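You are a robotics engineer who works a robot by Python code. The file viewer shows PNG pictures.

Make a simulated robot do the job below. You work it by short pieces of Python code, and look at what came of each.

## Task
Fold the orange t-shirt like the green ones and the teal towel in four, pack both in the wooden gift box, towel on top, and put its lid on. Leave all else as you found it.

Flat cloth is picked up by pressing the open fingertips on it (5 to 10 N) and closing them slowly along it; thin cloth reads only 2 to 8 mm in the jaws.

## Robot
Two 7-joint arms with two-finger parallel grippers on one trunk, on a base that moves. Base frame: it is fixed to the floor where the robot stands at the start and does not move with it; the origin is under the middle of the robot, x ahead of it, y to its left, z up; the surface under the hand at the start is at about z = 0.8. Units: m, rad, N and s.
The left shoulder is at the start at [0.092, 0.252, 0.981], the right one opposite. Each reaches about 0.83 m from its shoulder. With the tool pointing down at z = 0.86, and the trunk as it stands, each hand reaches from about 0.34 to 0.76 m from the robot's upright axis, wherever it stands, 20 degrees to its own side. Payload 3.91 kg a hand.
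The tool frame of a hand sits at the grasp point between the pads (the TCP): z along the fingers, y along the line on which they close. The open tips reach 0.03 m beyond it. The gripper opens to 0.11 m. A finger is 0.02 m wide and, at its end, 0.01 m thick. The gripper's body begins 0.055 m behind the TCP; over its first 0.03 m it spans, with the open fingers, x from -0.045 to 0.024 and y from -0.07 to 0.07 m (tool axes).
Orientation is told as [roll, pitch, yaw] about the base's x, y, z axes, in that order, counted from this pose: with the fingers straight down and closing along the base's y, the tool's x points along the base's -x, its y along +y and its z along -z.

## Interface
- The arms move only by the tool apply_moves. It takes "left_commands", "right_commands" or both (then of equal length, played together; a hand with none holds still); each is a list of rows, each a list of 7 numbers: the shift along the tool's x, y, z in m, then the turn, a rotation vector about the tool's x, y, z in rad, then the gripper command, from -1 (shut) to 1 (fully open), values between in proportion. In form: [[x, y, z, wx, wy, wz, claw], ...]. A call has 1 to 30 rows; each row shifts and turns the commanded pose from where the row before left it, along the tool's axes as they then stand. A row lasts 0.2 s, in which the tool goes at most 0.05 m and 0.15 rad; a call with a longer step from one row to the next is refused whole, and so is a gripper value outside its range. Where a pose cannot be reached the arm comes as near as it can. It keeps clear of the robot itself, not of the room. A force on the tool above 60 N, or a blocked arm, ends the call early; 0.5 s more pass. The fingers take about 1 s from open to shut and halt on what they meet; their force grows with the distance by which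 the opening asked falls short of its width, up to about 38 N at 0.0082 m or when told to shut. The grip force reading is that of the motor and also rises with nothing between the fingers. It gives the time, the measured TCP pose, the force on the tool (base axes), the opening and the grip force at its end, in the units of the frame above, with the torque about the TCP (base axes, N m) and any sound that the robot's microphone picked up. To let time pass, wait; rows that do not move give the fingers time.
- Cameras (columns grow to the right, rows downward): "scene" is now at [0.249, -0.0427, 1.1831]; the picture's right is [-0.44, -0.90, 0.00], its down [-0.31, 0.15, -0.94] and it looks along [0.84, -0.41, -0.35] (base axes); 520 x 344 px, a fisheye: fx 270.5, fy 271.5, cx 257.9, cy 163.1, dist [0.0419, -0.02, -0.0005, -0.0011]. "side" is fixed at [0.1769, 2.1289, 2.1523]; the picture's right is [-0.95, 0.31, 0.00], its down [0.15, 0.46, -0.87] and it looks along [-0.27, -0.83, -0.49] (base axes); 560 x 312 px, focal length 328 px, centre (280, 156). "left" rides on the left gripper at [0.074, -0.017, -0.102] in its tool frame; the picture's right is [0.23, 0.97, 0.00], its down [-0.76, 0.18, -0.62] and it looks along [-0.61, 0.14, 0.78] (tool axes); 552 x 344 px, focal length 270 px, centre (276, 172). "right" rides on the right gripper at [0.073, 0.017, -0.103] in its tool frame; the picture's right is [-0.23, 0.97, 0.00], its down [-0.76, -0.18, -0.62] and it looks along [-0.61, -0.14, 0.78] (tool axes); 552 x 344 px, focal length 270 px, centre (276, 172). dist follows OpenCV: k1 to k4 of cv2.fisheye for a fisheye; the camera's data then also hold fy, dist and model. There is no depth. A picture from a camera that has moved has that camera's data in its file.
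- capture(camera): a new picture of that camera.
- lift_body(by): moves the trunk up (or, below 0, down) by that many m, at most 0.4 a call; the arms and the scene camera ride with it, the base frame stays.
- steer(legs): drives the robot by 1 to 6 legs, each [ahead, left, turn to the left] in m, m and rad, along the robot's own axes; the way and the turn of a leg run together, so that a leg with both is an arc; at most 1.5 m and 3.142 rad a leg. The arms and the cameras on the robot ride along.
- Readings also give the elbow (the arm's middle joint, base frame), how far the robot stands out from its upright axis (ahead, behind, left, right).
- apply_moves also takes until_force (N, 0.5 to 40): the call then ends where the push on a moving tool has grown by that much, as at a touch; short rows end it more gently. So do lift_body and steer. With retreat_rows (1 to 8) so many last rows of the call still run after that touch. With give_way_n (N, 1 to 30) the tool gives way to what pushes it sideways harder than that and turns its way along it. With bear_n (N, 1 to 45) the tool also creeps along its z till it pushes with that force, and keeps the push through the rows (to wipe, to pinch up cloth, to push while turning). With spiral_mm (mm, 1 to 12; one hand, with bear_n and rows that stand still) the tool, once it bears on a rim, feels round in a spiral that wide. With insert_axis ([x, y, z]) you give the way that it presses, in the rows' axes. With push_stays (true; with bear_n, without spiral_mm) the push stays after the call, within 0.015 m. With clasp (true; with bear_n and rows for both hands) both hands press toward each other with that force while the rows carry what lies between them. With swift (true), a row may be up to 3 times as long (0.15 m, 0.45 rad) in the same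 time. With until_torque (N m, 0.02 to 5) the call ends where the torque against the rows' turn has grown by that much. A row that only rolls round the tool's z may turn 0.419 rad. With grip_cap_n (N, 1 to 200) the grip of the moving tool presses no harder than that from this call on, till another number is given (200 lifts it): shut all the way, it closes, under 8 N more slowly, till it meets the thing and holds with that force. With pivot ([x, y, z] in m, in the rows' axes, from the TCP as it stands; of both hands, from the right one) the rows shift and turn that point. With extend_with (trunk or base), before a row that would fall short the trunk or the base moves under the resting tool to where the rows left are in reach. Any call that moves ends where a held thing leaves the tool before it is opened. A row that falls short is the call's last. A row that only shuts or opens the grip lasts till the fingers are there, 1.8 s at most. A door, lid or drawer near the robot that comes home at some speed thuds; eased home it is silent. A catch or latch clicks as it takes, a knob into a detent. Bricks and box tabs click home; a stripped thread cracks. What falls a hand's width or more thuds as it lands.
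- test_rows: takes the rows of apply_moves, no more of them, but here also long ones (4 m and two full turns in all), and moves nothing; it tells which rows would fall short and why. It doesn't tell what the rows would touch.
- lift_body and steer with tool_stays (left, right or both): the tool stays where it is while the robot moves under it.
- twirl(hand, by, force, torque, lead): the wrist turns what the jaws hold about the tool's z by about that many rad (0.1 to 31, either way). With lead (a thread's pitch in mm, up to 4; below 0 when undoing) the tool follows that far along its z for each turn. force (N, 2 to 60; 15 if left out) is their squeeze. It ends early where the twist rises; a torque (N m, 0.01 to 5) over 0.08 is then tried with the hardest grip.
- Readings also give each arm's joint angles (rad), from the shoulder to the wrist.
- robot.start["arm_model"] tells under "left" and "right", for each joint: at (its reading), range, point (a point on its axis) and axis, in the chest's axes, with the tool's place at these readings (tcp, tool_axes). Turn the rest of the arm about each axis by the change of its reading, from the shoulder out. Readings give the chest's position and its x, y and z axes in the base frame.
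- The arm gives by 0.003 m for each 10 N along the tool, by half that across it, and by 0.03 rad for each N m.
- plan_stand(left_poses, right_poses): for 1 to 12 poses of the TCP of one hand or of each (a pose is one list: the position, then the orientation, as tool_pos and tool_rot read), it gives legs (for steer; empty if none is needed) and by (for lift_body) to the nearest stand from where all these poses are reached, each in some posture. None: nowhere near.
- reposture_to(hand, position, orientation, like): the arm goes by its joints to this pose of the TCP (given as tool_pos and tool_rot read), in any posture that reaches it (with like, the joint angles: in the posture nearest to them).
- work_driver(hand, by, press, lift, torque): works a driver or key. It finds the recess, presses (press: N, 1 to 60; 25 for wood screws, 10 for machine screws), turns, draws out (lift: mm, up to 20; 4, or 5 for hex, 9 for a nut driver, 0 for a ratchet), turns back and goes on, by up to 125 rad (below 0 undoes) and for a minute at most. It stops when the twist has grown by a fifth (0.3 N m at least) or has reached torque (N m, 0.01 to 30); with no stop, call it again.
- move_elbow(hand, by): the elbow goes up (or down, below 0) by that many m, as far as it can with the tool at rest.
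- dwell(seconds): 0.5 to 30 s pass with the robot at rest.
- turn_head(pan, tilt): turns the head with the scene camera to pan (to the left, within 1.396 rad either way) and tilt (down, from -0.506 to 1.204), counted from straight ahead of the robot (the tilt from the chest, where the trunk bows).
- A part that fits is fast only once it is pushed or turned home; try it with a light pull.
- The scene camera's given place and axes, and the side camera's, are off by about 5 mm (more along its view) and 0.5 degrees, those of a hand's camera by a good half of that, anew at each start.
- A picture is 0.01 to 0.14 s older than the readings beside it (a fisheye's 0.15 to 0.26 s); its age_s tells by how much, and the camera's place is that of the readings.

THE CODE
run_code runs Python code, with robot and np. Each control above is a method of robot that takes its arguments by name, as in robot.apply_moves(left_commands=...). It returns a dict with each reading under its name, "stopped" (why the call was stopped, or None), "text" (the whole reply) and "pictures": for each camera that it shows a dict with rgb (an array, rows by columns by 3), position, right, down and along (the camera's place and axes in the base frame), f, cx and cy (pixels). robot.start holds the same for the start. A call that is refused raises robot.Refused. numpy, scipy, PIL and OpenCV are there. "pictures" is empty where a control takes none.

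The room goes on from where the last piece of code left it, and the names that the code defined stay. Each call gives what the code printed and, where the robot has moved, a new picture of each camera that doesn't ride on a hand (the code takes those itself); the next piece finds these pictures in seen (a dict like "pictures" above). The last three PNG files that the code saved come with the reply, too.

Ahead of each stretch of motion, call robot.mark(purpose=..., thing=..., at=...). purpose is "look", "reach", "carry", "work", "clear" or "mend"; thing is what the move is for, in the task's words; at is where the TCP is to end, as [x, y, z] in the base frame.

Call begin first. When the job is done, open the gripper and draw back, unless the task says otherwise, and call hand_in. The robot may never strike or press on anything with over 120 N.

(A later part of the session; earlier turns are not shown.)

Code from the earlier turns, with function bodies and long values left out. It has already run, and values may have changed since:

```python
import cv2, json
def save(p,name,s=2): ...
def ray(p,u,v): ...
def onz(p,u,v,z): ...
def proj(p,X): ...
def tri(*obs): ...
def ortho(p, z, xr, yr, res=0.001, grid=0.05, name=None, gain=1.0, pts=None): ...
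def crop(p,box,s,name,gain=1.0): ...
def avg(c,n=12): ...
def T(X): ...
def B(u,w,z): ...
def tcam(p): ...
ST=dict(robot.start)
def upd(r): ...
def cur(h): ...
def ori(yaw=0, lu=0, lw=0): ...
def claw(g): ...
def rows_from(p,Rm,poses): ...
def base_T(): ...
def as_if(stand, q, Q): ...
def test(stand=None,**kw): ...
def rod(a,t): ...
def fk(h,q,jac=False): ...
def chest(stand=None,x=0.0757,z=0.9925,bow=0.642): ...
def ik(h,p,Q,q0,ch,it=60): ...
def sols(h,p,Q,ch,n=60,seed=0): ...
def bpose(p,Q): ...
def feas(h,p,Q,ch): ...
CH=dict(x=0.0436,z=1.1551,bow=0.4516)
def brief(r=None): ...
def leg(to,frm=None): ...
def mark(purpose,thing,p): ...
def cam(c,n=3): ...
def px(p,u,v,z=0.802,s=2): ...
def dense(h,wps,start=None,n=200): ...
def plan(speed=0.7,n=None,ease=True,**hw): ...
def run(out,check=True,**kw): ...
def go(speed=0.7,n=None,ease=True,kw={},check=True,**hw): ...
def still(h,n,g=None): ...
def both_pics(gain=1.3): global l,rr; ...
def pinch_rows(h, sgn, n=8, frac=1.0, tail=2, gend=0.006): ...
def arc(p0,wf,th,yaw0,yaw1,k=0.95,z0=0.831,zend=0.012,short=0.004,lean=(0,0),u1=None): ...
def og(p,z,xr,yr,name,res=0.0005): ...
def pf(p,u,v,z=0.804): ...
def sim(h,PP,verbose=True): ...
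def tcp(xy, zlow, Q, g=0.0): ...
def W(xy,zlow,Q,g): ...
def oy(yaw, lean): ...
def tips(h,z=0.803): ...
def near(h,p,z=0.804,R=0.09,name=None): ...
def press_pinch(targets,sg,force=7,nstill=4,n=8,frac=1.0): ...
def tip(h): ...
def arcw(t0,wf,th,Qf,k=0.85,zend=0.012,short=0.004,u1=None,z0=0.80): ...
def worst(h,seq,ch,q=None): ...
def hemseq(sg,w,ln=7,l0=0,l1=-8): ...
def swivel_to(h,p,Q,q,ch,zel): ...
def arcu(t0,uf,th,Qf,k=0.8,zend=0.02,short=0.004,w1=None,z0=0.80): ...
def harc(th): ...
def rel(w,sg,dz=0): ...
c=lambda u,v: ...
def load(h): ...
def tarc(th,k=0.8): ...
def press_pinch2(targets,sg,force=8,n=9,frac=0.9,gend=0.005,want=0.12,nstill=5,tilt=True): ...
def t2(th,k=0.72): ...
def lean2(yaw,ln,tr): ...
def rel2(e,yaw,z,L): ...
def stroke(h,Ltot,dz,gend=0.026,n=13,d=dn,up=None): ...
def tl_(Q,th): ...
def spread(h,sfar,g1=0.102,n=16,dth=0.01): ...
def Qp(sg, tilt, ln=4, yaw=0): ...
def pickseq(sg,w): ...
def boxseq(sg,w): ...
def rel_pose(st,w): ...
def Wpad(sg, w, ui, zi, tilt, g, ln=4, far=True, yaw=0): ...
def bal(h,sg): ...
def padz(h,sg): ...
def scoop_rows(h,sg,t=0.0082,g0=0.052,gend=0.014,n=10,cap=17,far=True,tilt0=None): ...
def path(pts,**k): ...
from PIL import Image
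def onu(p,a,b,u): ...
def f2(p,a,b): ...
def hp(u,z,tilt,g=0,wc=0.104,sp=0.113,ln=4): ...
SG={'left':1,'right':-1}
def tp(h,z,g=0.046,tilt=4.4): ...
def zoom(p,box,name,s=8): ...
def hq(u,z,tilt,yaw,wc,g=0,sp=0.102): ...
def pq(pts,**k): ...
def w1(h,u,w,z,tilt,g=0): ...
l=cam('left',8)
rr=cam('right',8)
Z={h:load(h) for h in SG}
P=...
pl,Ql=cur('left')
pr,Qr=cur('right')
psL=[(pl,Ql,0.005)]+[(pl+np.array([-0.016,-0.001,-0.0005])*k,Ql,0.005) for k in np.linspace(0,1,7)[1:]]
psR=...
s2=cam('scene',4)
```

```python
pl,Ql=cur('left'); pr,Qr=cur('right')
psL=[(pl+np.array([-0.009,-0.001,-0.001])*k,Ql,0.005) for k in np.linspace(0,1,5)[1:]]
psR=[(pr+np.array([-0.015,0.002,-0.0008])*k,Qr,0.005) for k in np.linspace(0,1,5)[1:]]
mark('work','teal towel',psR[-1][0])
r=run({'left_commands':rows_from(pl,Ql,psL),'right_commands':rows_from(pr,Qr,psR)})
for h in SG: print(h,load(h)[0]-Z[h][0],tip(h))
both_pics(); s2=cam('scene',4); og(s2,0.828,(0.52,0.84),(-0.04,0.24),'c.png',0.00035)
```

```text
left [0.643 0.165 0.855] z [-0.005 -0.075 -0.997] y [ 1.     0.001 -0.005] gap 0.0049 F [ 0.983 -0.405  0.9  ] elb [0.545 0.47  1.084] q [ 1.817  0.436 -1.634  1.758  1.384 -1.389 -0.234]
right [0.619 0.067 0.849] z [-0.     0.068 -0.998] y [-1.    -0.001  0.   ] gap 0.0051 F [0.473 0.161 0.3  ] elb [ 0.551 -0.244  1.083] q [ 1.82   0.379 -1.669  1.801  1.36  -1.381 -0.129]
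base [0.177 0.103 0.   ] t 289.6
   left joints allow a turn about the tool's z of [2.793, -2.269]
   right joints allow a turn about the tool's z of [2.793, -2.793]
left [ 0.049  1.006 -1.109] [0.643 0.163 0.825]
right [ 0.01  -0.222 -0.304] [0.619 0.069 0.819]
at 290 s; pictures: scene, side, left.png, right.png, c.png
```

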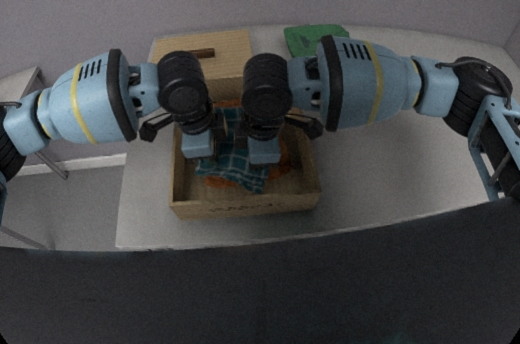

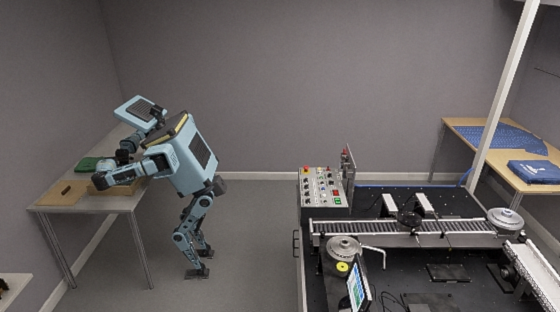

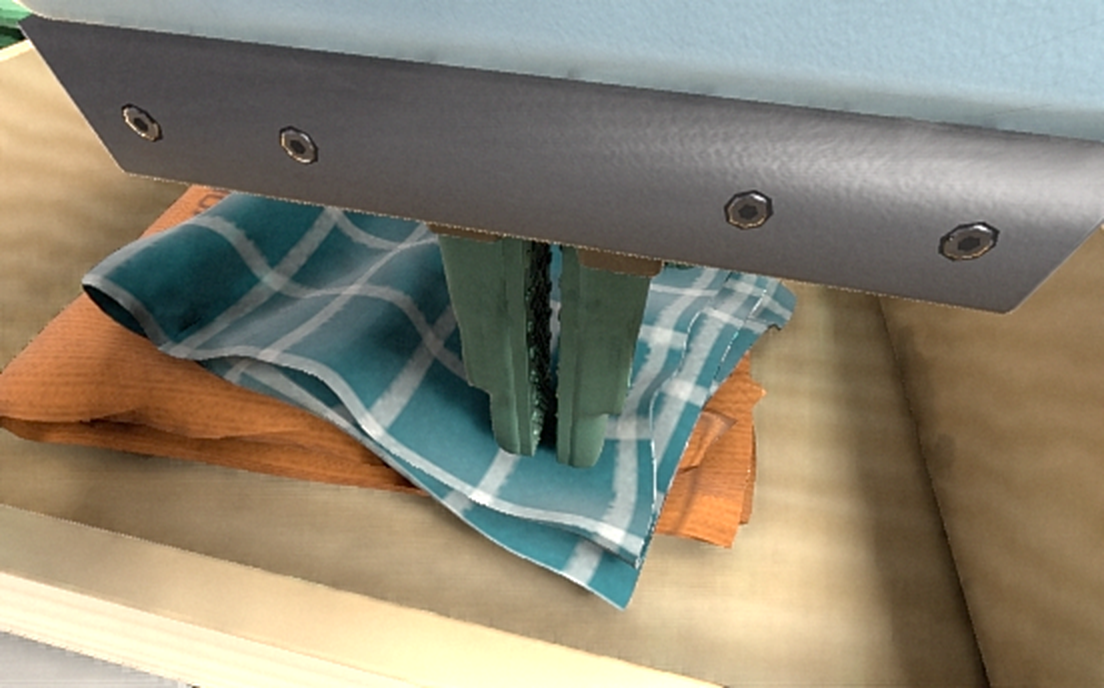

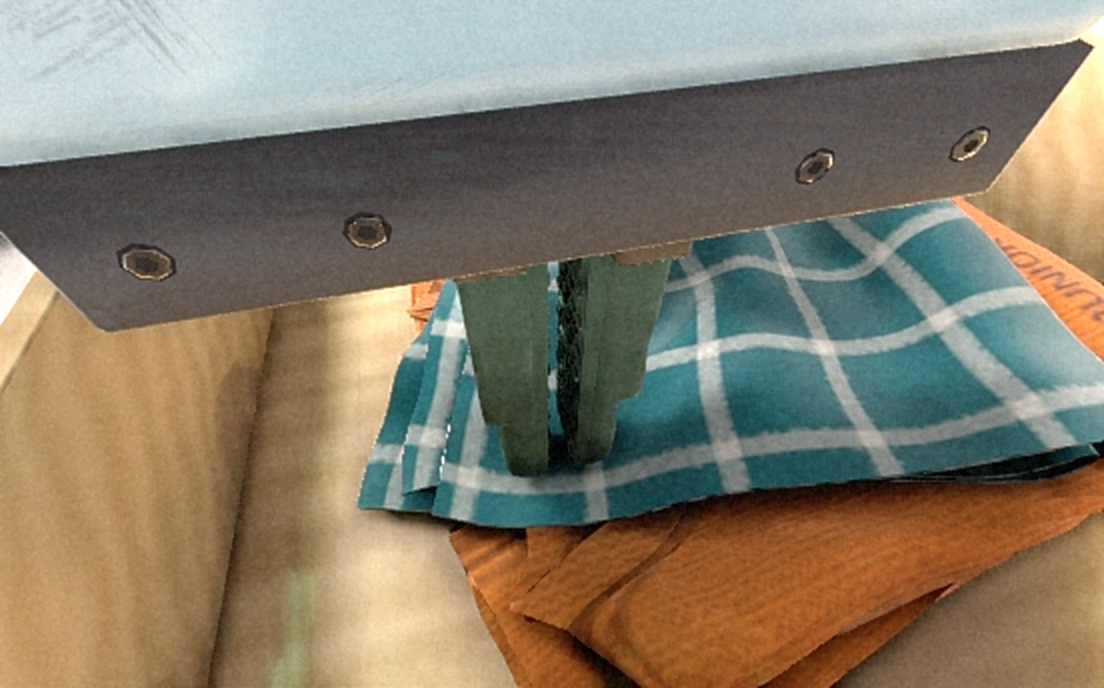

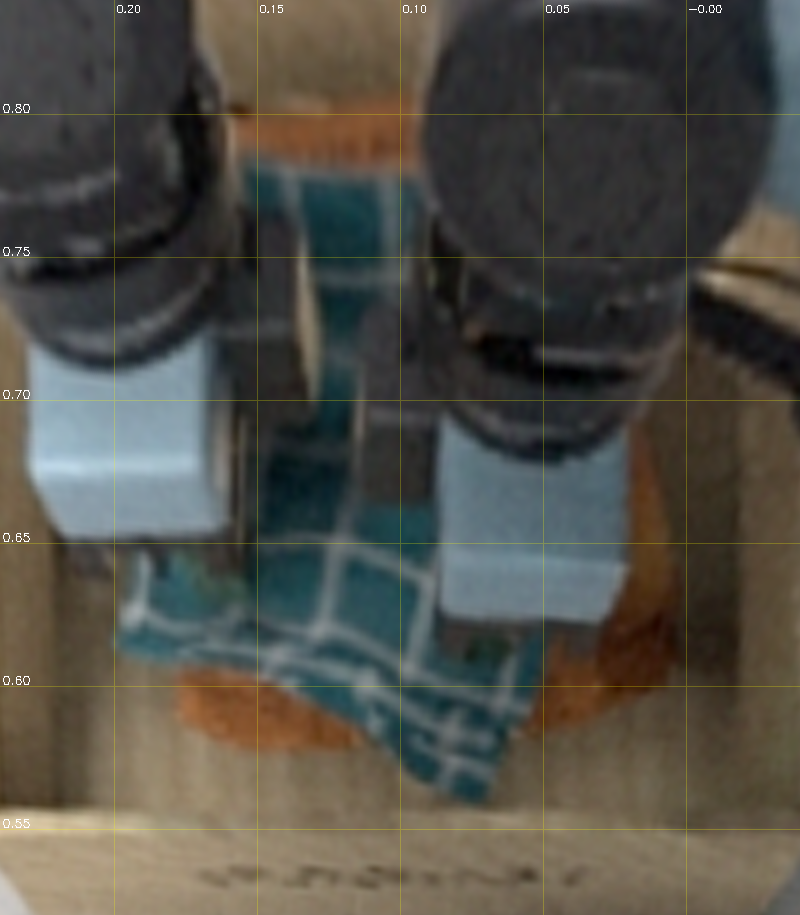

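```python
Qg=oy(-90,0); Qb=oy(0,0)
poses=[((0.998,0.20,0.90),Qg),((0.998,0.20,0.848),Qg),((0.97,0.19,0.96),Qg),((0.82,0.14,0.97),oy(-45,0)),((0.676,0.10,0.97),Qb),((0.676,0.10,0.92),Qb)]
r=robot.plan_stand(left_poses=[bpose(*p) for p in poses]); print(r['text'])
for u0 in(0.177,0.22,0.25,0.28):
  for w0 in (0.103,0.0):
    for nm,c in(('up',CH),('mid',dict(x=0.06,z=1.075,bow=0.55)),('start',dict(x=0.0757,z=0.9925,bow=0.642))):
        o=worst('left',poses,chest((u0,w0,0),**c),ST['left_joint angles'])
        print(u0,w0,nm,'err',o[:,0].round(3),'j4',o[:,5].round(2),'elz',o[:,3].round(2))
print(ST['stands out'],ST['chest position'])
```

```text
legs: [[0.15, -0.075, 0.0], [0.0, 0.0, -0.262]]
by: -0.1
0.177 0.103 up err [0.122 0.128 0.098 0.018 0.129 0.128] j4 [0.06 0.06 0.06 0.06 0.06 0.06] elz [1.12 1.09 1.14 1.15 1.15 1.12]
0.177 0.103 mid err [0.107 0.107 0.089 0.024 0.135 0.141] j4 [0.06 0.06 0.06 0.06 0.06 0.06] elz [1.07 1.05 1.1  1.11 1.12 1.09]
0.177 0.103 start err [0.1   0.096 0.089 0.02  0.132 0.141] j4 [0.06 0.06 0.06 0.06 0.06 0.06] elz [1.03 1.   1.06 1.07 1.08 1.06]
0.177 0.0 up err [0.11  0.116 0.085 0.042 0.151 0.15 ] j4 [0.06 0.06 0.06 0.06 0.06 0.06] elz [1.12 1.09 1.14 1.15 1.14 1.11]
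0.177 0.0 mid err [0.091 0.091 0.071 0.    0.    0.   ] j4 [0.46 0.46 0.46 1.04 1.74 1.78] elz [1.08 1.06 1.11 1.15 1.18 1.16]
0.177 0.0 start err [0.084 0.079 0.071 0.    0.    0.   ] j4 [0.46 0.46 0.46 1.   1.69 1.76] elz [1.03 1.01 1.06 1.08 1.11 1.08]
0.22 0.103 up err [0.085 0.091 0.062 0.052 0.166 0.164] j4 [0.06 0.06 0.06 0.06 0.06 0.06] elz [1.12 1.09 1.14 1.15 1.15 1.12]
0.22 0.103 mid err [0.07  0.071 0.053 0.058 0.172 0.178] j4 [0.06 0.06 0.06 0.06 0.06 0.06] elz [1.08 1.05 1.1  1.11 1.12 1.09]
0.22 0.103 start err [0.061 0.055 0.05  0.    0.    0.   ] j4 [0.47 0.47 0.47 1.08 1.65 1.72] elz [1.03 1.01 1.07 1.09 1.13 1.11]
0.22 0.0 up err [0.069 0.075 0.044 0.    0.    0.   ] j4 [0.46 0.46 0.45 1.28 1.89 1.89] elz [1.12 1.1  1.16 1.21 1.26 1.23]
0.22 0.0 mid err [0.053 0.054 0.053 0.    0.    0.   ] j4 [0.46 0.46 0.35 1.32 1.91 1.94] elz [1.08 1.06 1.11 1.14 1.17 1.14]
0.22 0.0 start err [0.048 0.043 0.057 0.    0.    0.   ] j4 [0.46 0.45 0.35 1.27 1.85 1.93] elz [1.03 1.01 1.07 1.07 1.09 1.07]
0.25 0.103 up err [0.06  0.066 0.032 0.076 0.192 0.19 ] j4 [0.06 0.06 0.06 0.06 0.06 0.06] elz [1.12 1.09 1.14 1.15 1.15 1.11]
0.25 0.103 mid err [0.044 0.044 0.023 0.081 0.199 0.204] j4 [0.06 0.06 0.15 0.06 0.06 0.06] elz [1.08 1.05 1.11 1.12 1.12 1.09]
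0.25 0.103 start err [0.056 0.036 0.025 0.    0.    0.   ] j4 [0.36 0.33 0.29 1.25 1.75 1.82] elz [1.03 1.01 1.07 1.06 1.08 1.05]
0.25 0.0 up err [0.044 0.049 0.016 0.102 0.21  0.208] j4 [0.45 0.46 0.19 0.06 0.06 0.06] elz [1.12 1.1  1.15 1.15 1.14 1.11]
0.25 0.0 mid err [0.027 0.028 0.007 0.109 0.218 0.221] j4 [0.31 0.31 0.19 0.06 0.06 0.06] elz [1.08 1.05 1.11 1.12 1.1  1.07]
0.25 0.0 start err [0.021 0.015 0.009 0.105 0.224 0.228] j4 [0.19 0.19 0.19 0.06 0.06 0.06] elz [1.04 1.01 1.07 1.07 1.07 1.04]
0.28 0.103 up err [0.03  0.037 0.006 0.099 0.218 0.215] j4 [0.06 0.06 0.19 0.06 0.06 0.06] elz [1.12 1.09 1.15 1.15 1.15 1.11]
0.28 0.103 mid err [0.015 0.015 0.001 0.105 0.226 0.23 ] j4 [0.19 0.19 0.06 0.06 0.06 0.06] elz [1.08 1.05 1.11 1.12 1.12 1.09]
0.28 0.103 start err [0.01  0.004 0.001 0.1   0.228 0.236] j4 [0.19 0.19 0.19 0.06 0.06 0.06] elz [1.04 1.01 1.07 1.07 1.08 1.05]
0.28 0.0 up err [0.015 0.021 0.009 0.127 0.234 0.231] j4 [0.19 0.19 0.06 0.06 0.06 0.06] elz [1.12 1.09 1.15 1.15 1.15 1.11]
0.28 0.0 mid err [0.001 0.001 0.017 0.133 0.244 0.246] j4 [0.19 0.19 0.06 0.06 0.06 0.06] elz [1.08 1.05 1.11 1.12 1.1  1.07]
0.28 0.0 start err [0. 0. 0. 0. 0. 0.] j4 [0.44 0.57 0.66 1.57 2.05 2.13] elz [1.03 1.01 1.06 1.06 1.08 1.06]
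[0.52, 0.29, 0.42, 0.4] [0.2414, 0.0273, 1.157]
at 290 s; pictures: scene, side
```

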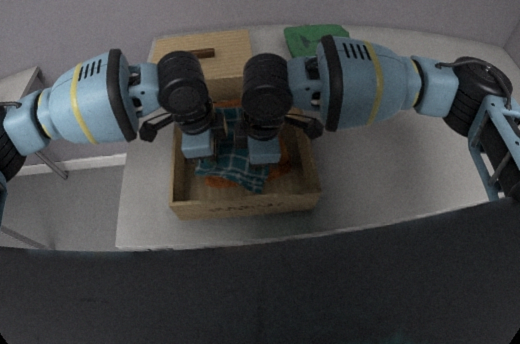

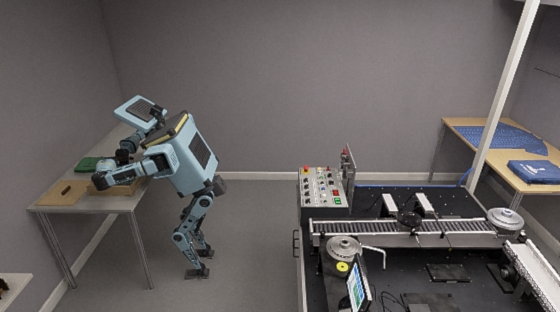

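```python
sd=cam('side',8)
a=np.clip(255*(sd['rgb'].astype(float)/200)**0.8,0,255).astype(np.uint8)
im=a[80:300,20:250]; im=cv2.resize(im,None,fx=4.5,fy=4.5,interpolation=cv2.INTER_CUBIC)
def sp_(q): uv=proj(sd,np.array(q,float)); return (int((uv[0]+.5-20)*4.5),int((uv[1]+.5-80)*4.5))
wv=0.103+0.13
for u in np.arange(0.0,0.55,0.1):
    cv2.line(im,sp_((u,wv,0.3)),sp_((u,wv,1.3)),(255,255,0),1); cv2.putText(im,'%.1f'%u,sp_((u,wv,0.3)),0,0.5,(255,255,0),1)
for z in np.arange(0.3,1.35,0.1):
    cv2.line(im,sp_((0,wv,z)),sp_((0.5,wv,z)),(0,255,255),1); cv2.putText(im,'%.1f'%z,sp_((0,wv,z)),0,0.5,(0,255,255),1)
Image.fromarray(im).save('a.png')
def hcam(h,p,Q):
    s=SG[h]
    if h=='left': o,rt,dn,al=[0.074,-0.017,-0.102],[0.23,0.97,0],[-0.76,0.18,-0.62],[-0.61,0.14,0.78]
    else: o,rt,dn,al=[0.073,0.017,-0.103],[-0.23,0.97,0],[-0.76,-0.18,-0.62],[-0.61,-0.14,0.78]
    c=dict(l if h=='left' else rr); c.update(position=np.array(p)+Q@o,right=Q@rt,down=Q@dn,along=Q@al); return c
cl=hcam('left',(0.496,0.154,1.089),Qp(1,8)); cr=hcam('right',(0.495,0.054,1.09),Qp(-1,8))
def onw(o,w):
    d=ray(*o); p=np.array(o[0]['position']); return p+d*(w-p[1])/d[1]
for w in(0.103,0.03,-0.03):
    print(w,onw(f2(cl,930,505),w),onw(f2(cl,978,318),w),onw(f2(cl,908,450),w))
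print('mirror',tri(f2(cl,930,505),f2(cr,172,505)))
```

```text
0.103 [0.337 0.103 1.007] [0.386 0.103 1.097] [0.365 0.103 1.035]
0.03 [0.251 0.03  0.907] [0.327 0.03  1.047] [0.295 0.03  0.951]
-0.03 [ 0.181 -0.03   0.825] [ 0.279 -0.03   1.007] [ 0.237 -0.03   0.882]
mirror (array([0.339, 0.105, 1.01 ]), [0.0012, 0.0012])
at 290 s; pictures: a.png
```

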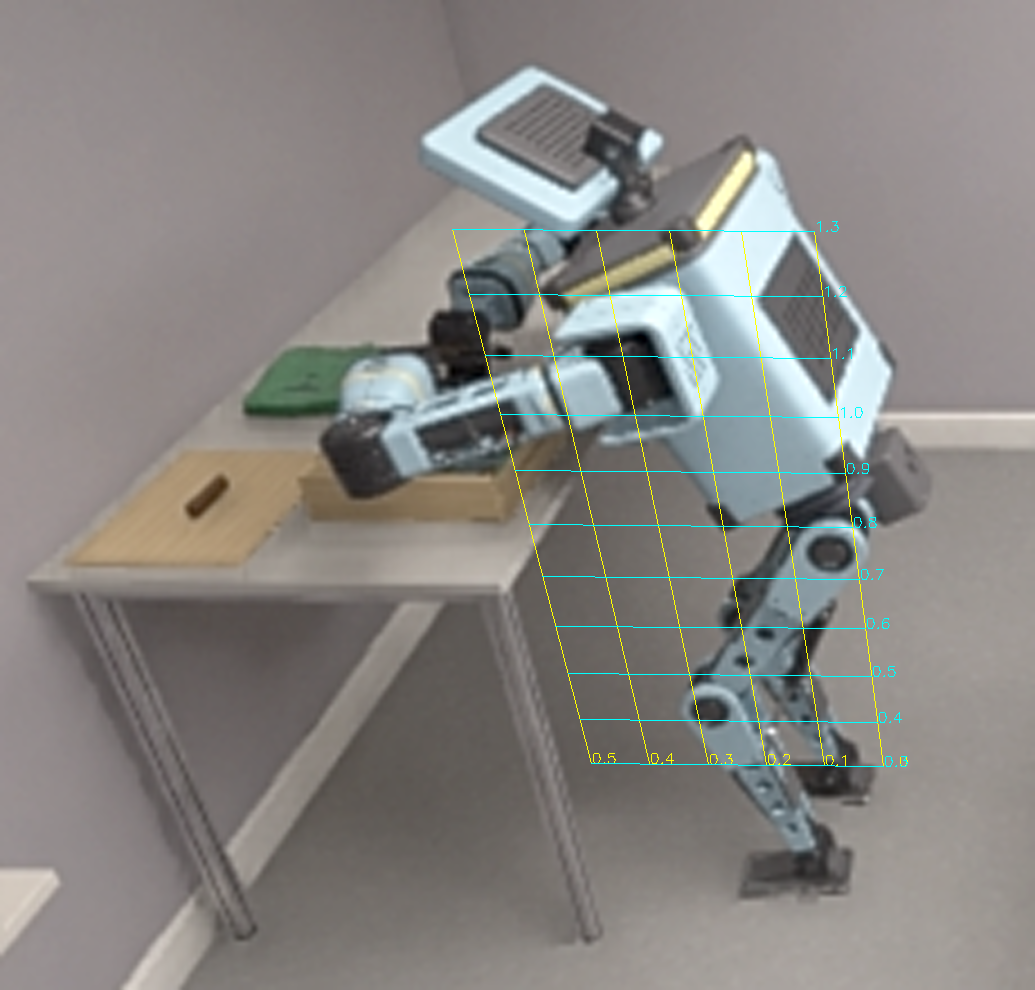

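```python
poses=[((0.88,0.19,0.98),Qg),((0.985,0.20,0.92),Qg),((0.998,0.20,0.848),Qg),((0.98,0.195,0.93),Qg),((0.85,0.15,0.97),oy(-45,0)),((0.70,0.10,0.97),Qb),((0.676,0.10,0.92),Qb)]
obs=[((0.68,-0.125,0.98),Qp(-1,0,4))]
for st in [(0.33,0.10,0),(0.36,0.10,0),(0.33,0.03,0),(0.30,0.05,-0.25),(0.32,0.05,-0.25),(0.30,0.10,-0.3),(0.32,0.10,-0.3),(0.28,0.10,-0.45),(0.30,0.14,-0.45)]:
    o=worst('left',poses,chest(st,**CH),ST['left_joint angles']); o2=worst('right',obs,chest(st,**CH),ST['right_joint angles'])
    t=test(st,left=poses)['text']
    print(st,'err',o[:,0].max().round(3),'j4',o[:,5].round(2),'j2',o[:,4].round(2),'| R',o2[0].round(2),'|',t[:120].replace('\n',' '))
```

```text
(0.33, 0.1, 0) err 0.0 j4 [1.47 0.79 0.51 0.83 1.54 1.99 2.06] j2 [0.38 0.13 0.   0.14 0.32 0.26 0.25] | R [ 0.   -0.43 -0.43  1.15  1.07  2.4  -0.24] | left hand would fall short: row 6, 7 (row 6: the arm would meet the other arm; short by 0.134 m and 0.663 rad; another p
(0.36, 0.1, 0) err 0.0 j4 [1.61 1.05 0.87 1.07 1.67 2.08 2.14] j2 [0.43 0.24 0.16 0.24 0.36 0.25 0.23] | R [ 0.   -0.43 -0.43  1.16  1.1   2.48 -0.18] | left hand would fall short: row 6, 7 (row 6: the arm would meet the other arm; short by 0.158 m and 0.803 rad; another p
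(0.33, 0.03, 0) err 0.0 j4 [1.56 0.92 0.71 0.96 1.66 2.15 2.22] j2 [0.56 0.3  0.21 0.31 0.51 0.48 0.48] | R [ 0.   -0.44 -0.44  1.15  0.82  2.36 -0.03] | every row is in reach
(0.3, 0.05, -0.25) err 0.0 j4 [1.7  1.15 0.99 1.18 1.79 2.25 2.32] j2 [0.87 0.66 0.59 0.67 0.81 0.73 0.72] | R [ 0.   -0.42 -0.42  1.15  0.52  2.03 -0.32] | every row is in reach
(0.32, 0.05, -0.25) err 0.0 j4 [1.79 1.28 1.14 1.31 1.87 2.31 2.37] j2 [0.9  0.72 0.65 0.72 0.83 0.72 0.71] | R [ 0.   -0.43 -0.43  1.15  0.55  2.1  -0.26] | every row is in reach
(0.3, 0.1, -0.3) err 0.0 j4 [1.71 1.18 1.02 1.2  1.77 2.19 2.25] j2 [0.82 0.64 0.57 0.65 0.75 0.63 0.62] | R [ 0.   -0.4  -0.4   1.16  0.59  2.   -0.46] | every row is in reach
(0.32, 0.1, -0.3) err 0.0 j4 [1.79 1.3  1.16 1.32 1.85 2.24 2.3 ] j2 [0.85 0.69 0.63 0.69 0.77 0.62 0.59] | R [ 0.   -0.41 -0.41  1.16  0.63  2.08 -0.42] | every row is in reach
(0.28, 0.1, -0.45) err 0.0 j4 [1.78 1.28 1.13 1.3  1.86 2.27 2.33] j2 [1.05 0.88 0.81 0.88 0.98 0.85 0.83] | R [ 0.   -0.37 -0.37  1.16  0.35  1.76 -0.61] | every row is in reach
(0.3, 0.14, -0.45) err 0.0 j4 [1.81 1.34 1.2  1.36 1.87 2.23 2.28] j2 [0.96 0.83 0.77 0.83 0.88 0.7  0.67] | R [ 0.   -0.36 -0.36  1.16  0.48  1.84 -0.66] | every row is in reach
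at 290 s; pictures: scene, side
```

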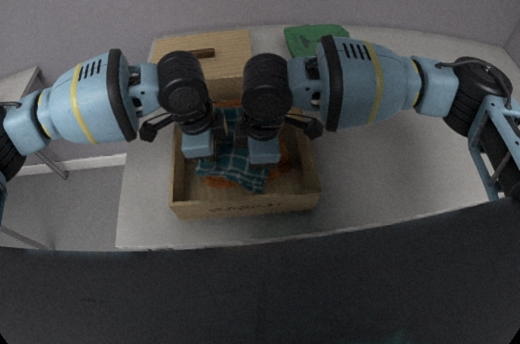

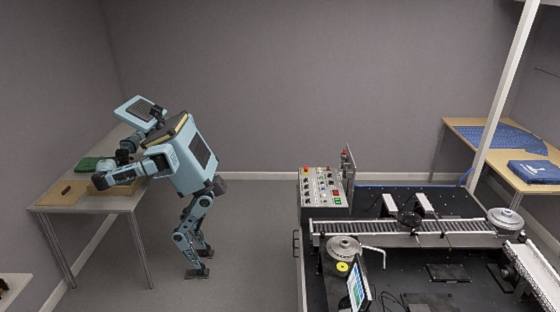

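```python
stL=(0.29,0.10,-0.3)
eL=rel_pose(stL,(np.array([0.87,0.195,0.99]),oy(-90,0),0.06)); eR=rel_pose(stL,(np.array([0.68,-0.125,0.995]),Qp(-1,0,4),0.005))
print(eL[0],eR[0])
pl,Ql=cur('left'); pr,Qr=cur('right')
P=dict(left=[(pl+[0,0,0.035],Ql,0.005),(pl+[0.005,0.02,0.10],Ql,0.015),eL],right=[(pr+[0,0,0.035],Qr,0.005),(pr+[0,-0.01,0.10],Qr,0.005),eR])
mark('clear','teal towel',eL[0])
r=go(speed=0.65,**P)
both_pics(); s2=cam('scene',6); og(s2,0.828,(0.52,0.84),(-0.04,0.24),'c.png',0.00035)
```

```text
[0.703 0.365 0.99 ] [0.616 0.003 0.995]
left [0.704 0.363 0.991] z [ 0.002  0.001 -1.   ] y [0.957 0.291 0.002] gap 0.0597 F [ 0.193 -0.568 -0.2  ] elb [0.486 0.579 1.154] q [ 2.033  0.824 -1.492  1.702  1.59  -1.656 -0.396]
right [0.617 0.003 0.995] z [-0.021  0.07  -0.997] y [-0.958 -0.287  0.   ] gap 0.0051 F [-0.002  0.316  0.   ] elb [ 0.534 -0.304  1.154] q [ 2.028  0.576 -1.47   1.953  1.651 -1.6   -0.48 ]
base [0.177 0.103 0.   ] t 293.1
   left joints allow a turn about the tool's z of [2.618, -3.316]
   right joints allow a turn about the tool's z of [3.491, -2.443]
at 293 s; pictures: scene, side, left.png, right.png, c.png
```

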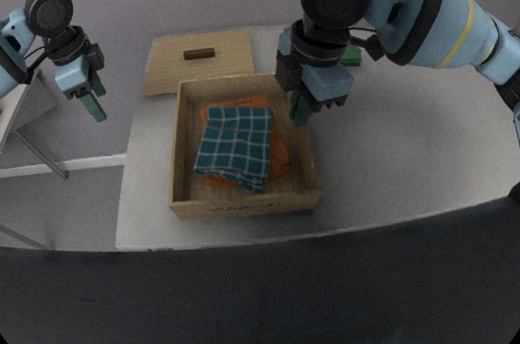

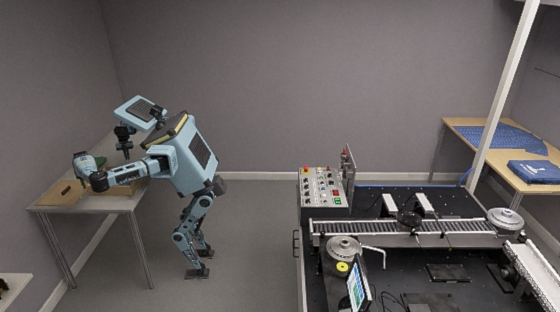

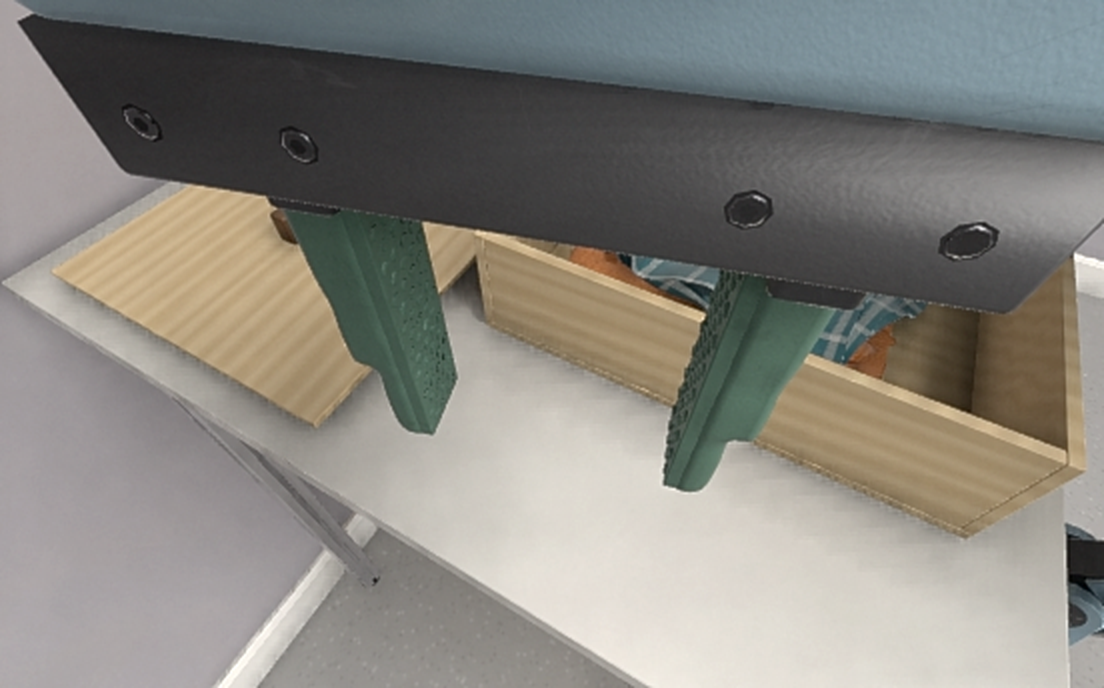

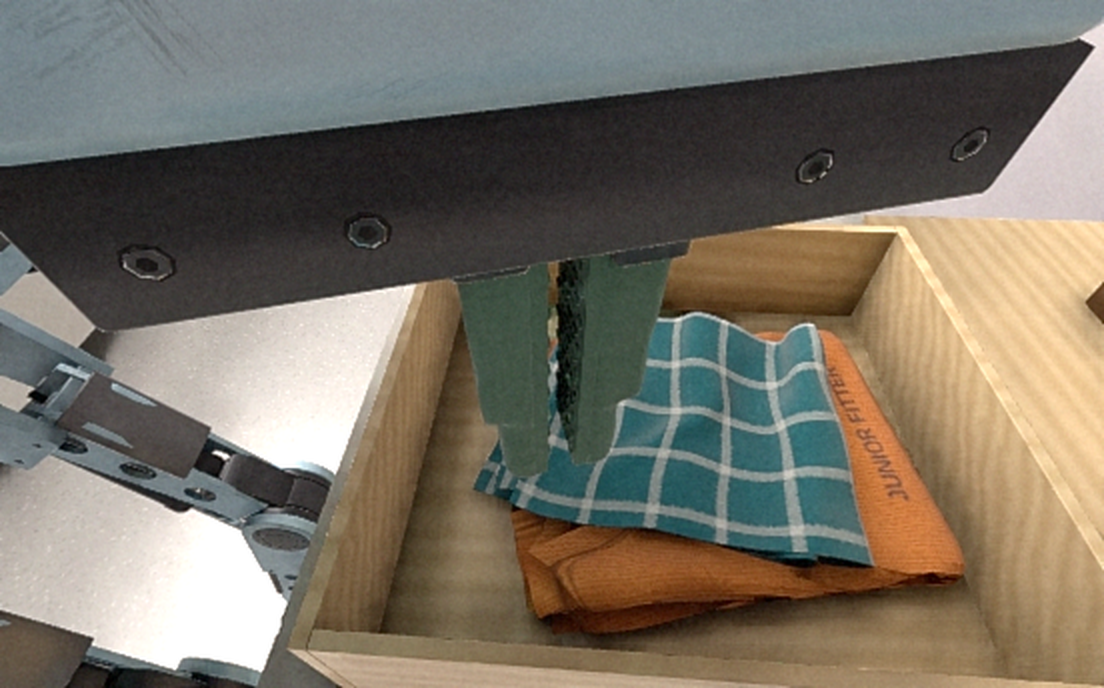

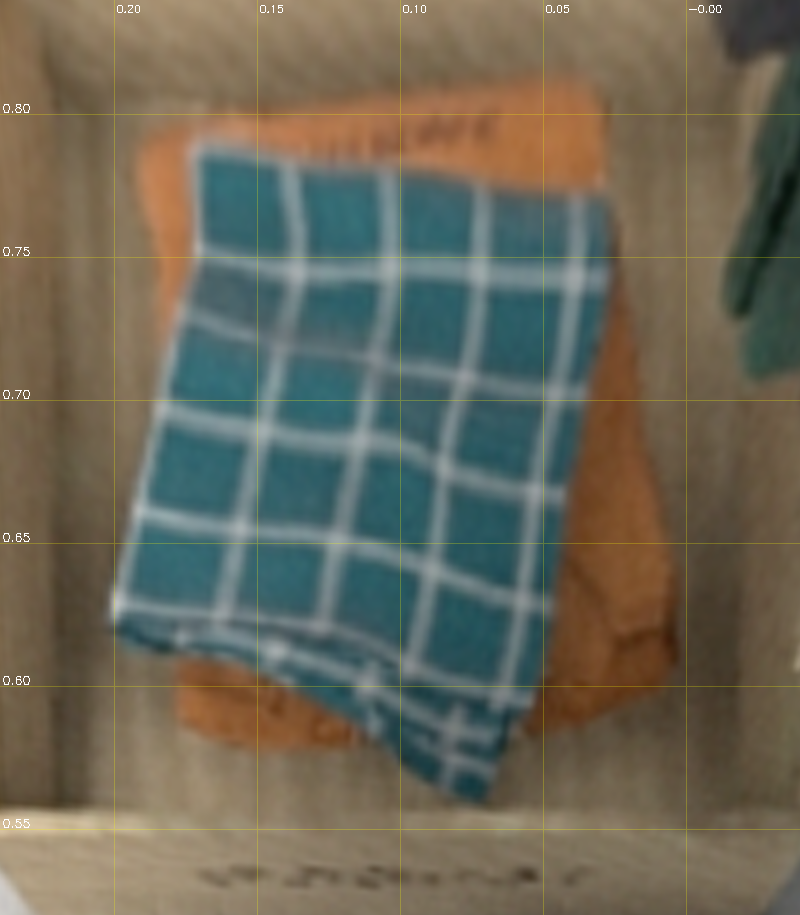

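```python
l4,r4,s4=l,rr,s2
mark('reach','lid of the gift box',(0.87,0.195,0.99))
r=upd(robot.steer(legs=[leg(stL)])); brief(r)
l=cam('left',6); rr=cam('right',6); both_pics(); s2=cam('scene',6)
a=np.clip(255*(s2['rgb'].astype(float)/170)**0.8,0,255).astype(np.uint8); save(a,'sc.png')
```

```text
left [0.87  0.193 0.991] z [-0.002  0.004 -1.   ] y [ 1.    -0.003 -0.002] gap 0.0597 F [ 0.068 -0.822 -0.1  ] elb [0.725 0.464 1.154] q [ 2.032  0.822 -1.494  1.702  1.592 -1.658 -0.394]
right [ 0.681 -0.125  0.995] z [ 0.     0.073 -0.997] y [-1.     0.001  0.   ] gap 0.0051 F [ 0.03   0.222 -0.1  ] elb [ 0.509 -0.394  1.157] q [ 2.04   0.578 -1.485  1.951  1.658 -1.59  -0.49 ]
base [ 0.291  0.102 -0.294] t 294.8
at 295 s; pictures: scene, side, left.png, right.png, sc.png
```

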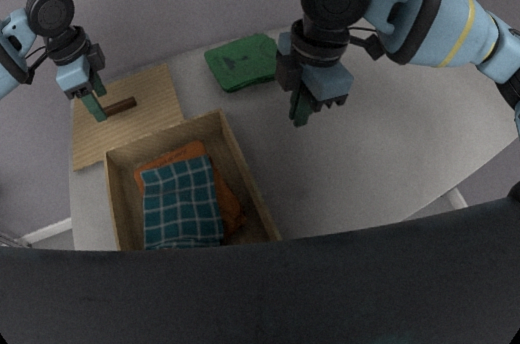

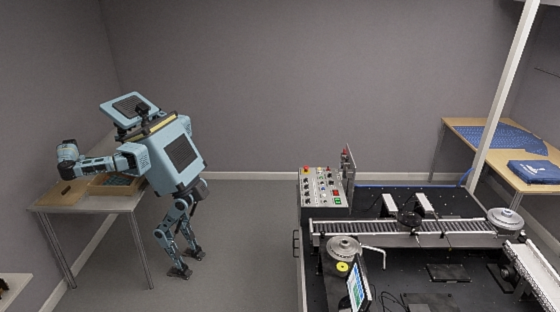

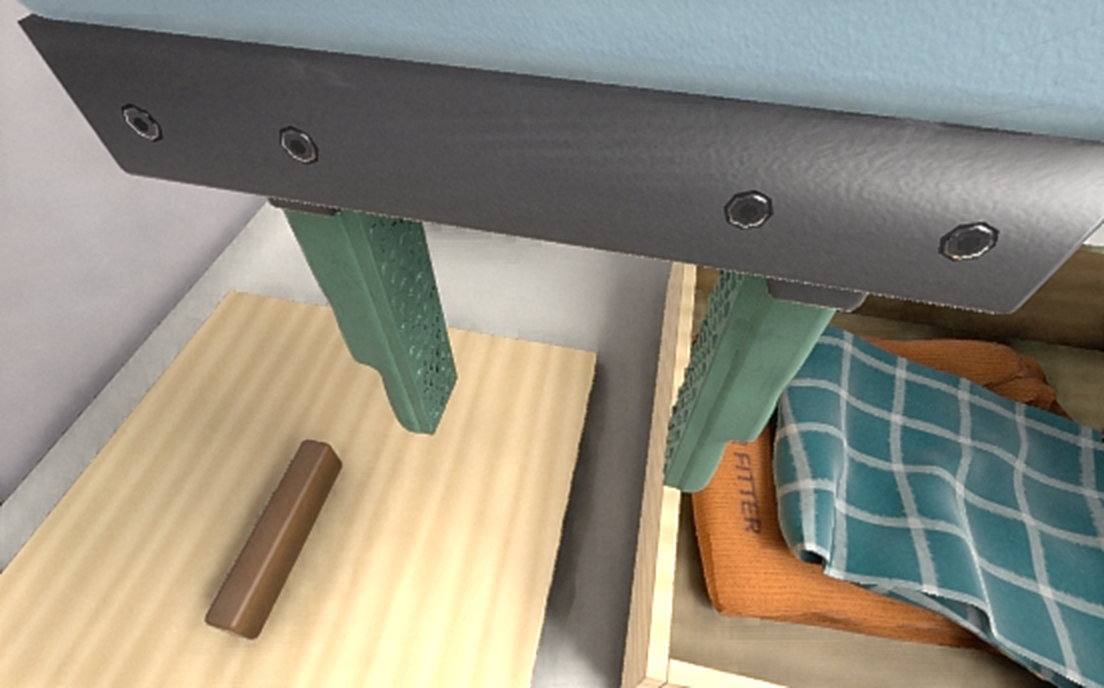

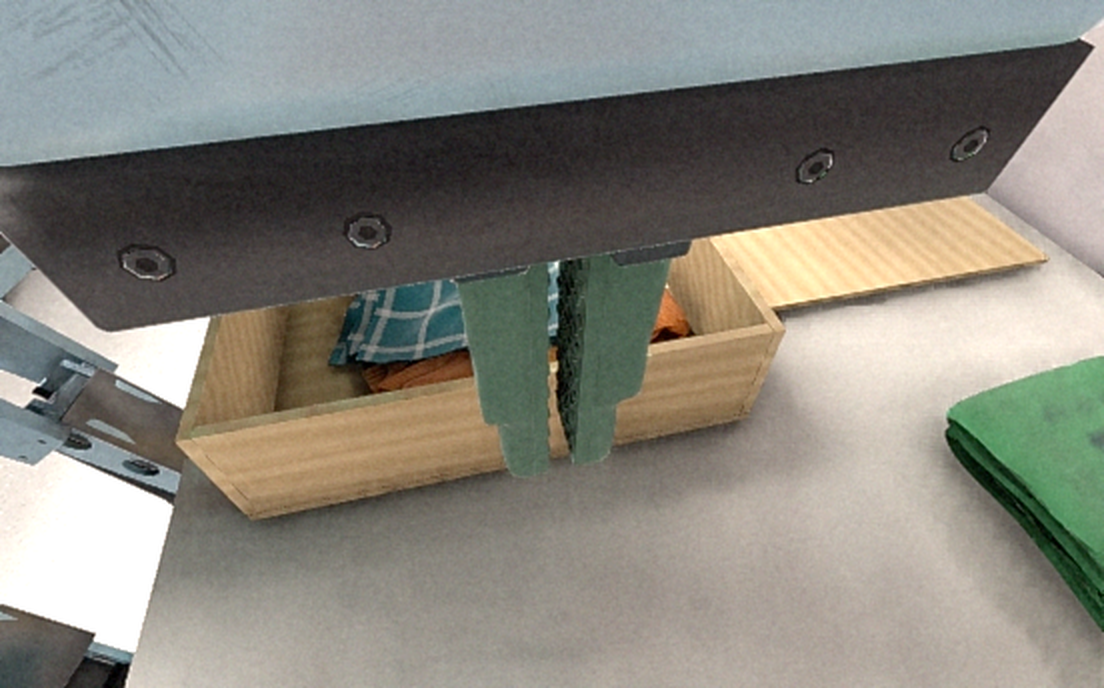

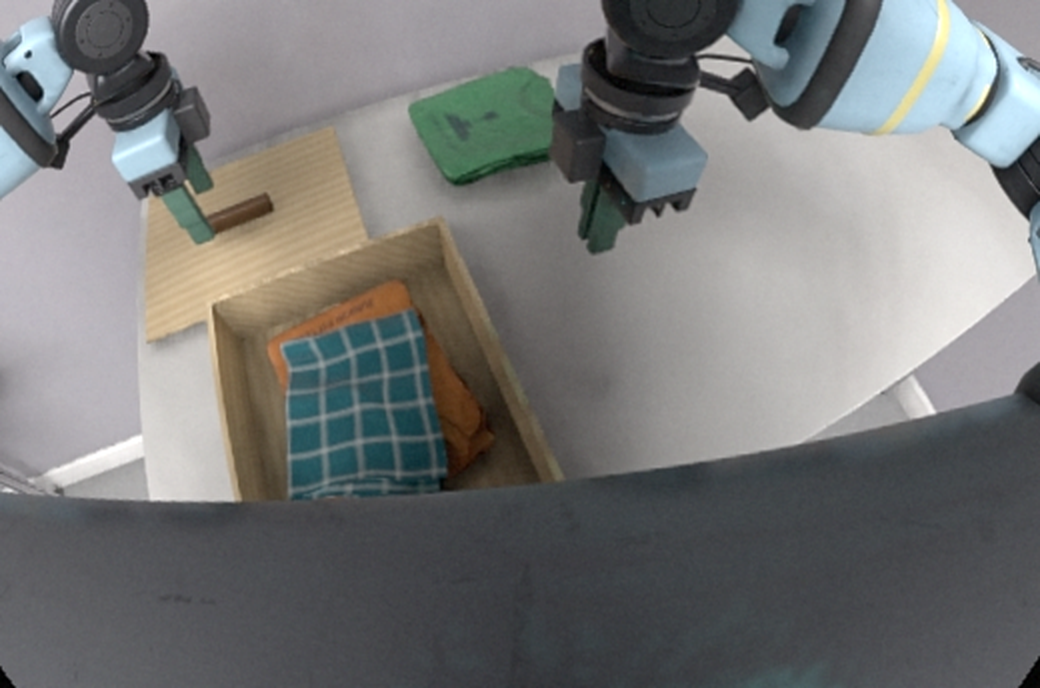

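```python
l5=cam('left',8); r5=cam('right',8); s5=cam('scene',8)
og(l5,0.816,(0.80,1.16),(0.02,0.32),'a.png',0.0004)
og(l5,0.84,(0.95,1.05),(0.13,0.27),'b.png',0.00015)
zoom(r5,(700,180,1104,440),'c.png',6)
```

```text
at 295 s; pictures: a.png, b.png, c.png
```

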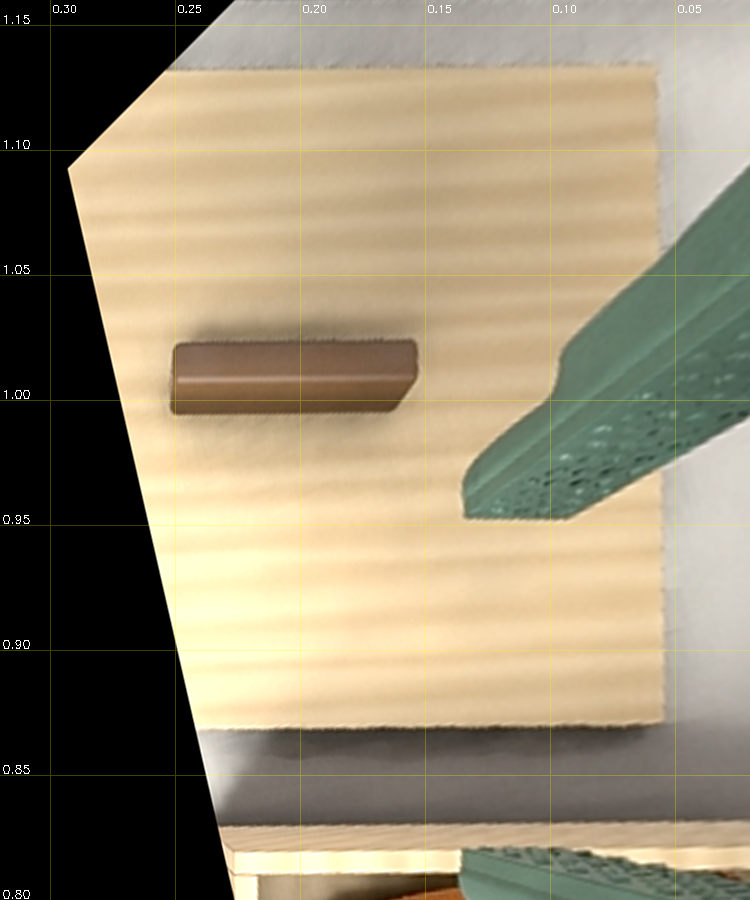

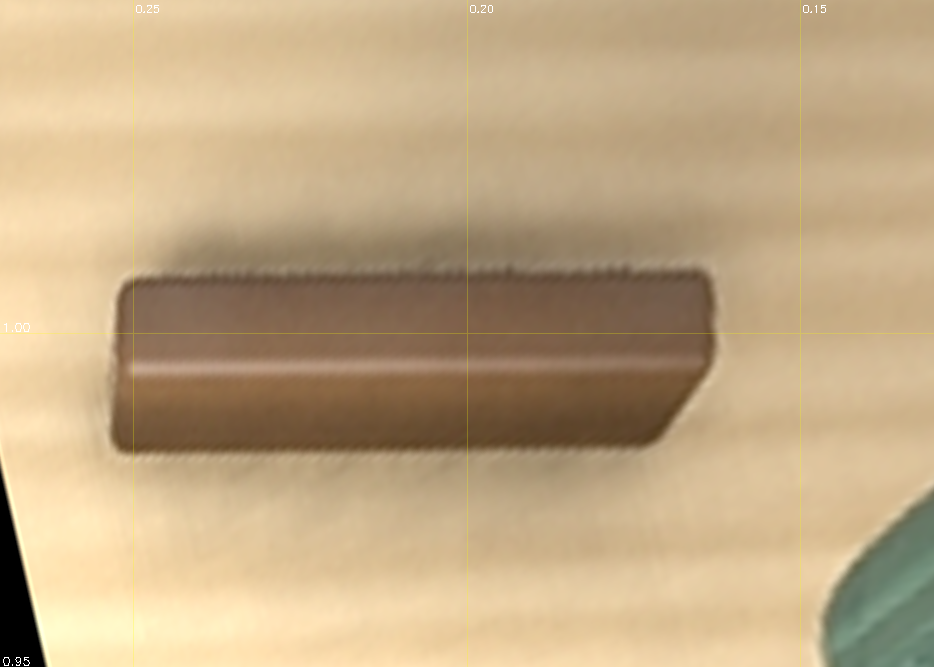

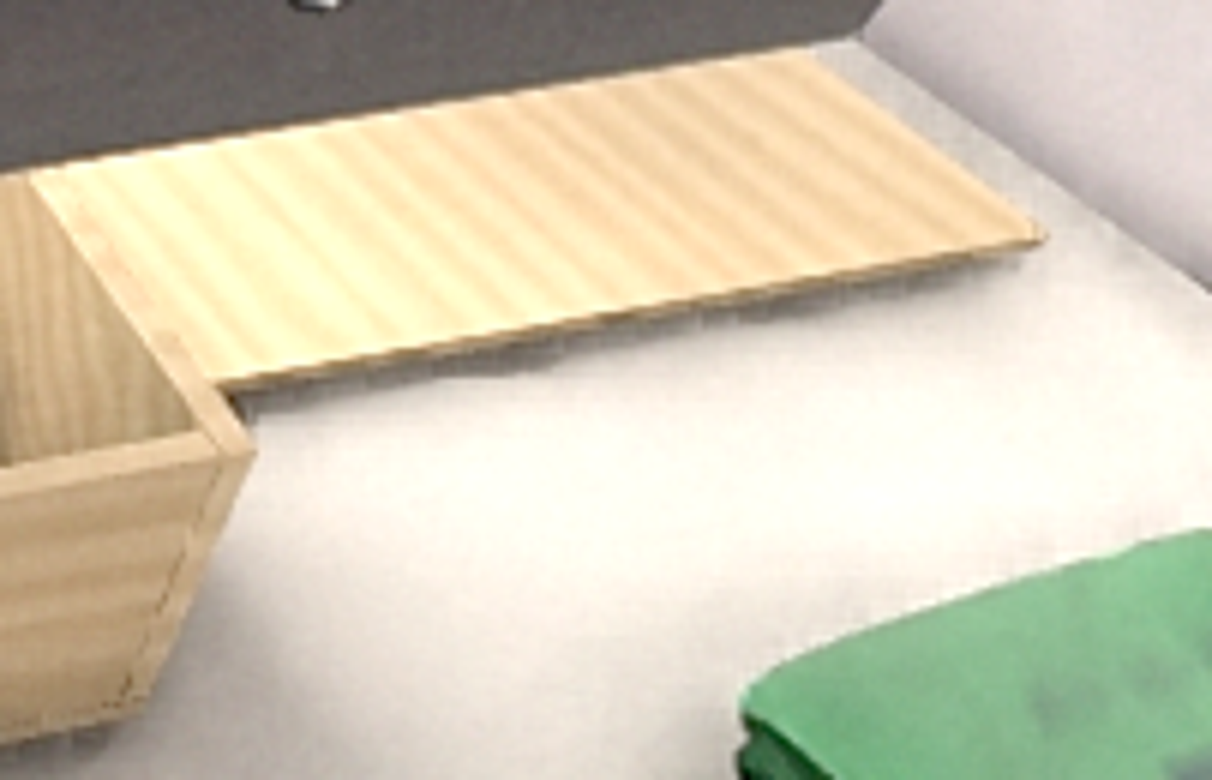

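```python
Qg=oy(-89.2,0)
mark('reach','lid of the gift box',(1.002,0.2075,0.85))
r=go(speed=0.6,left=[((0.97,0.204,0.945),Qg,0.055),((1.002,0.2075,0.885),Qg,0.05)])
l6=cam('left',8); both_pics()
og(l6,0.84,(0.94,1.06),(0.13,0.28),'b.png',0.00015)
ortho(l6,0.816,(0.85,1.15),(0.03,0.33),0.0004,0.05,'a.png',pts=tips('left'));
```

```text
left [1.002 0.207 0.885] z [ 0.002 -0.002 -1.   ] y [1.    0.012 0.002] gap 0.0497 F [-0.344 -0.54  -0.7  ] elb [0.749 0.382 1.108] q [ 1.873  0.559 -1.531  0.958  1.492 -1.47  -0.859]
right [ 0.681 -0.125  0.995] z [ 0.     0.073 -0.997] y [-1.     0.001  0.   ] gap 0.0051 F [0.062 0.127 0.   ] elb [ 0.509 -0.394  1.158] q [ 2.037  0.578 -1.487  1.951  1.656 -1.588 -0.49 ]
base [ 0.291  0.102 -0.294] t 297.1
   left joints allow a turn about the tool's z of [2.094, -3.84]
at 297 s; pictures: scene, side, right.png, b.png, a.png
```

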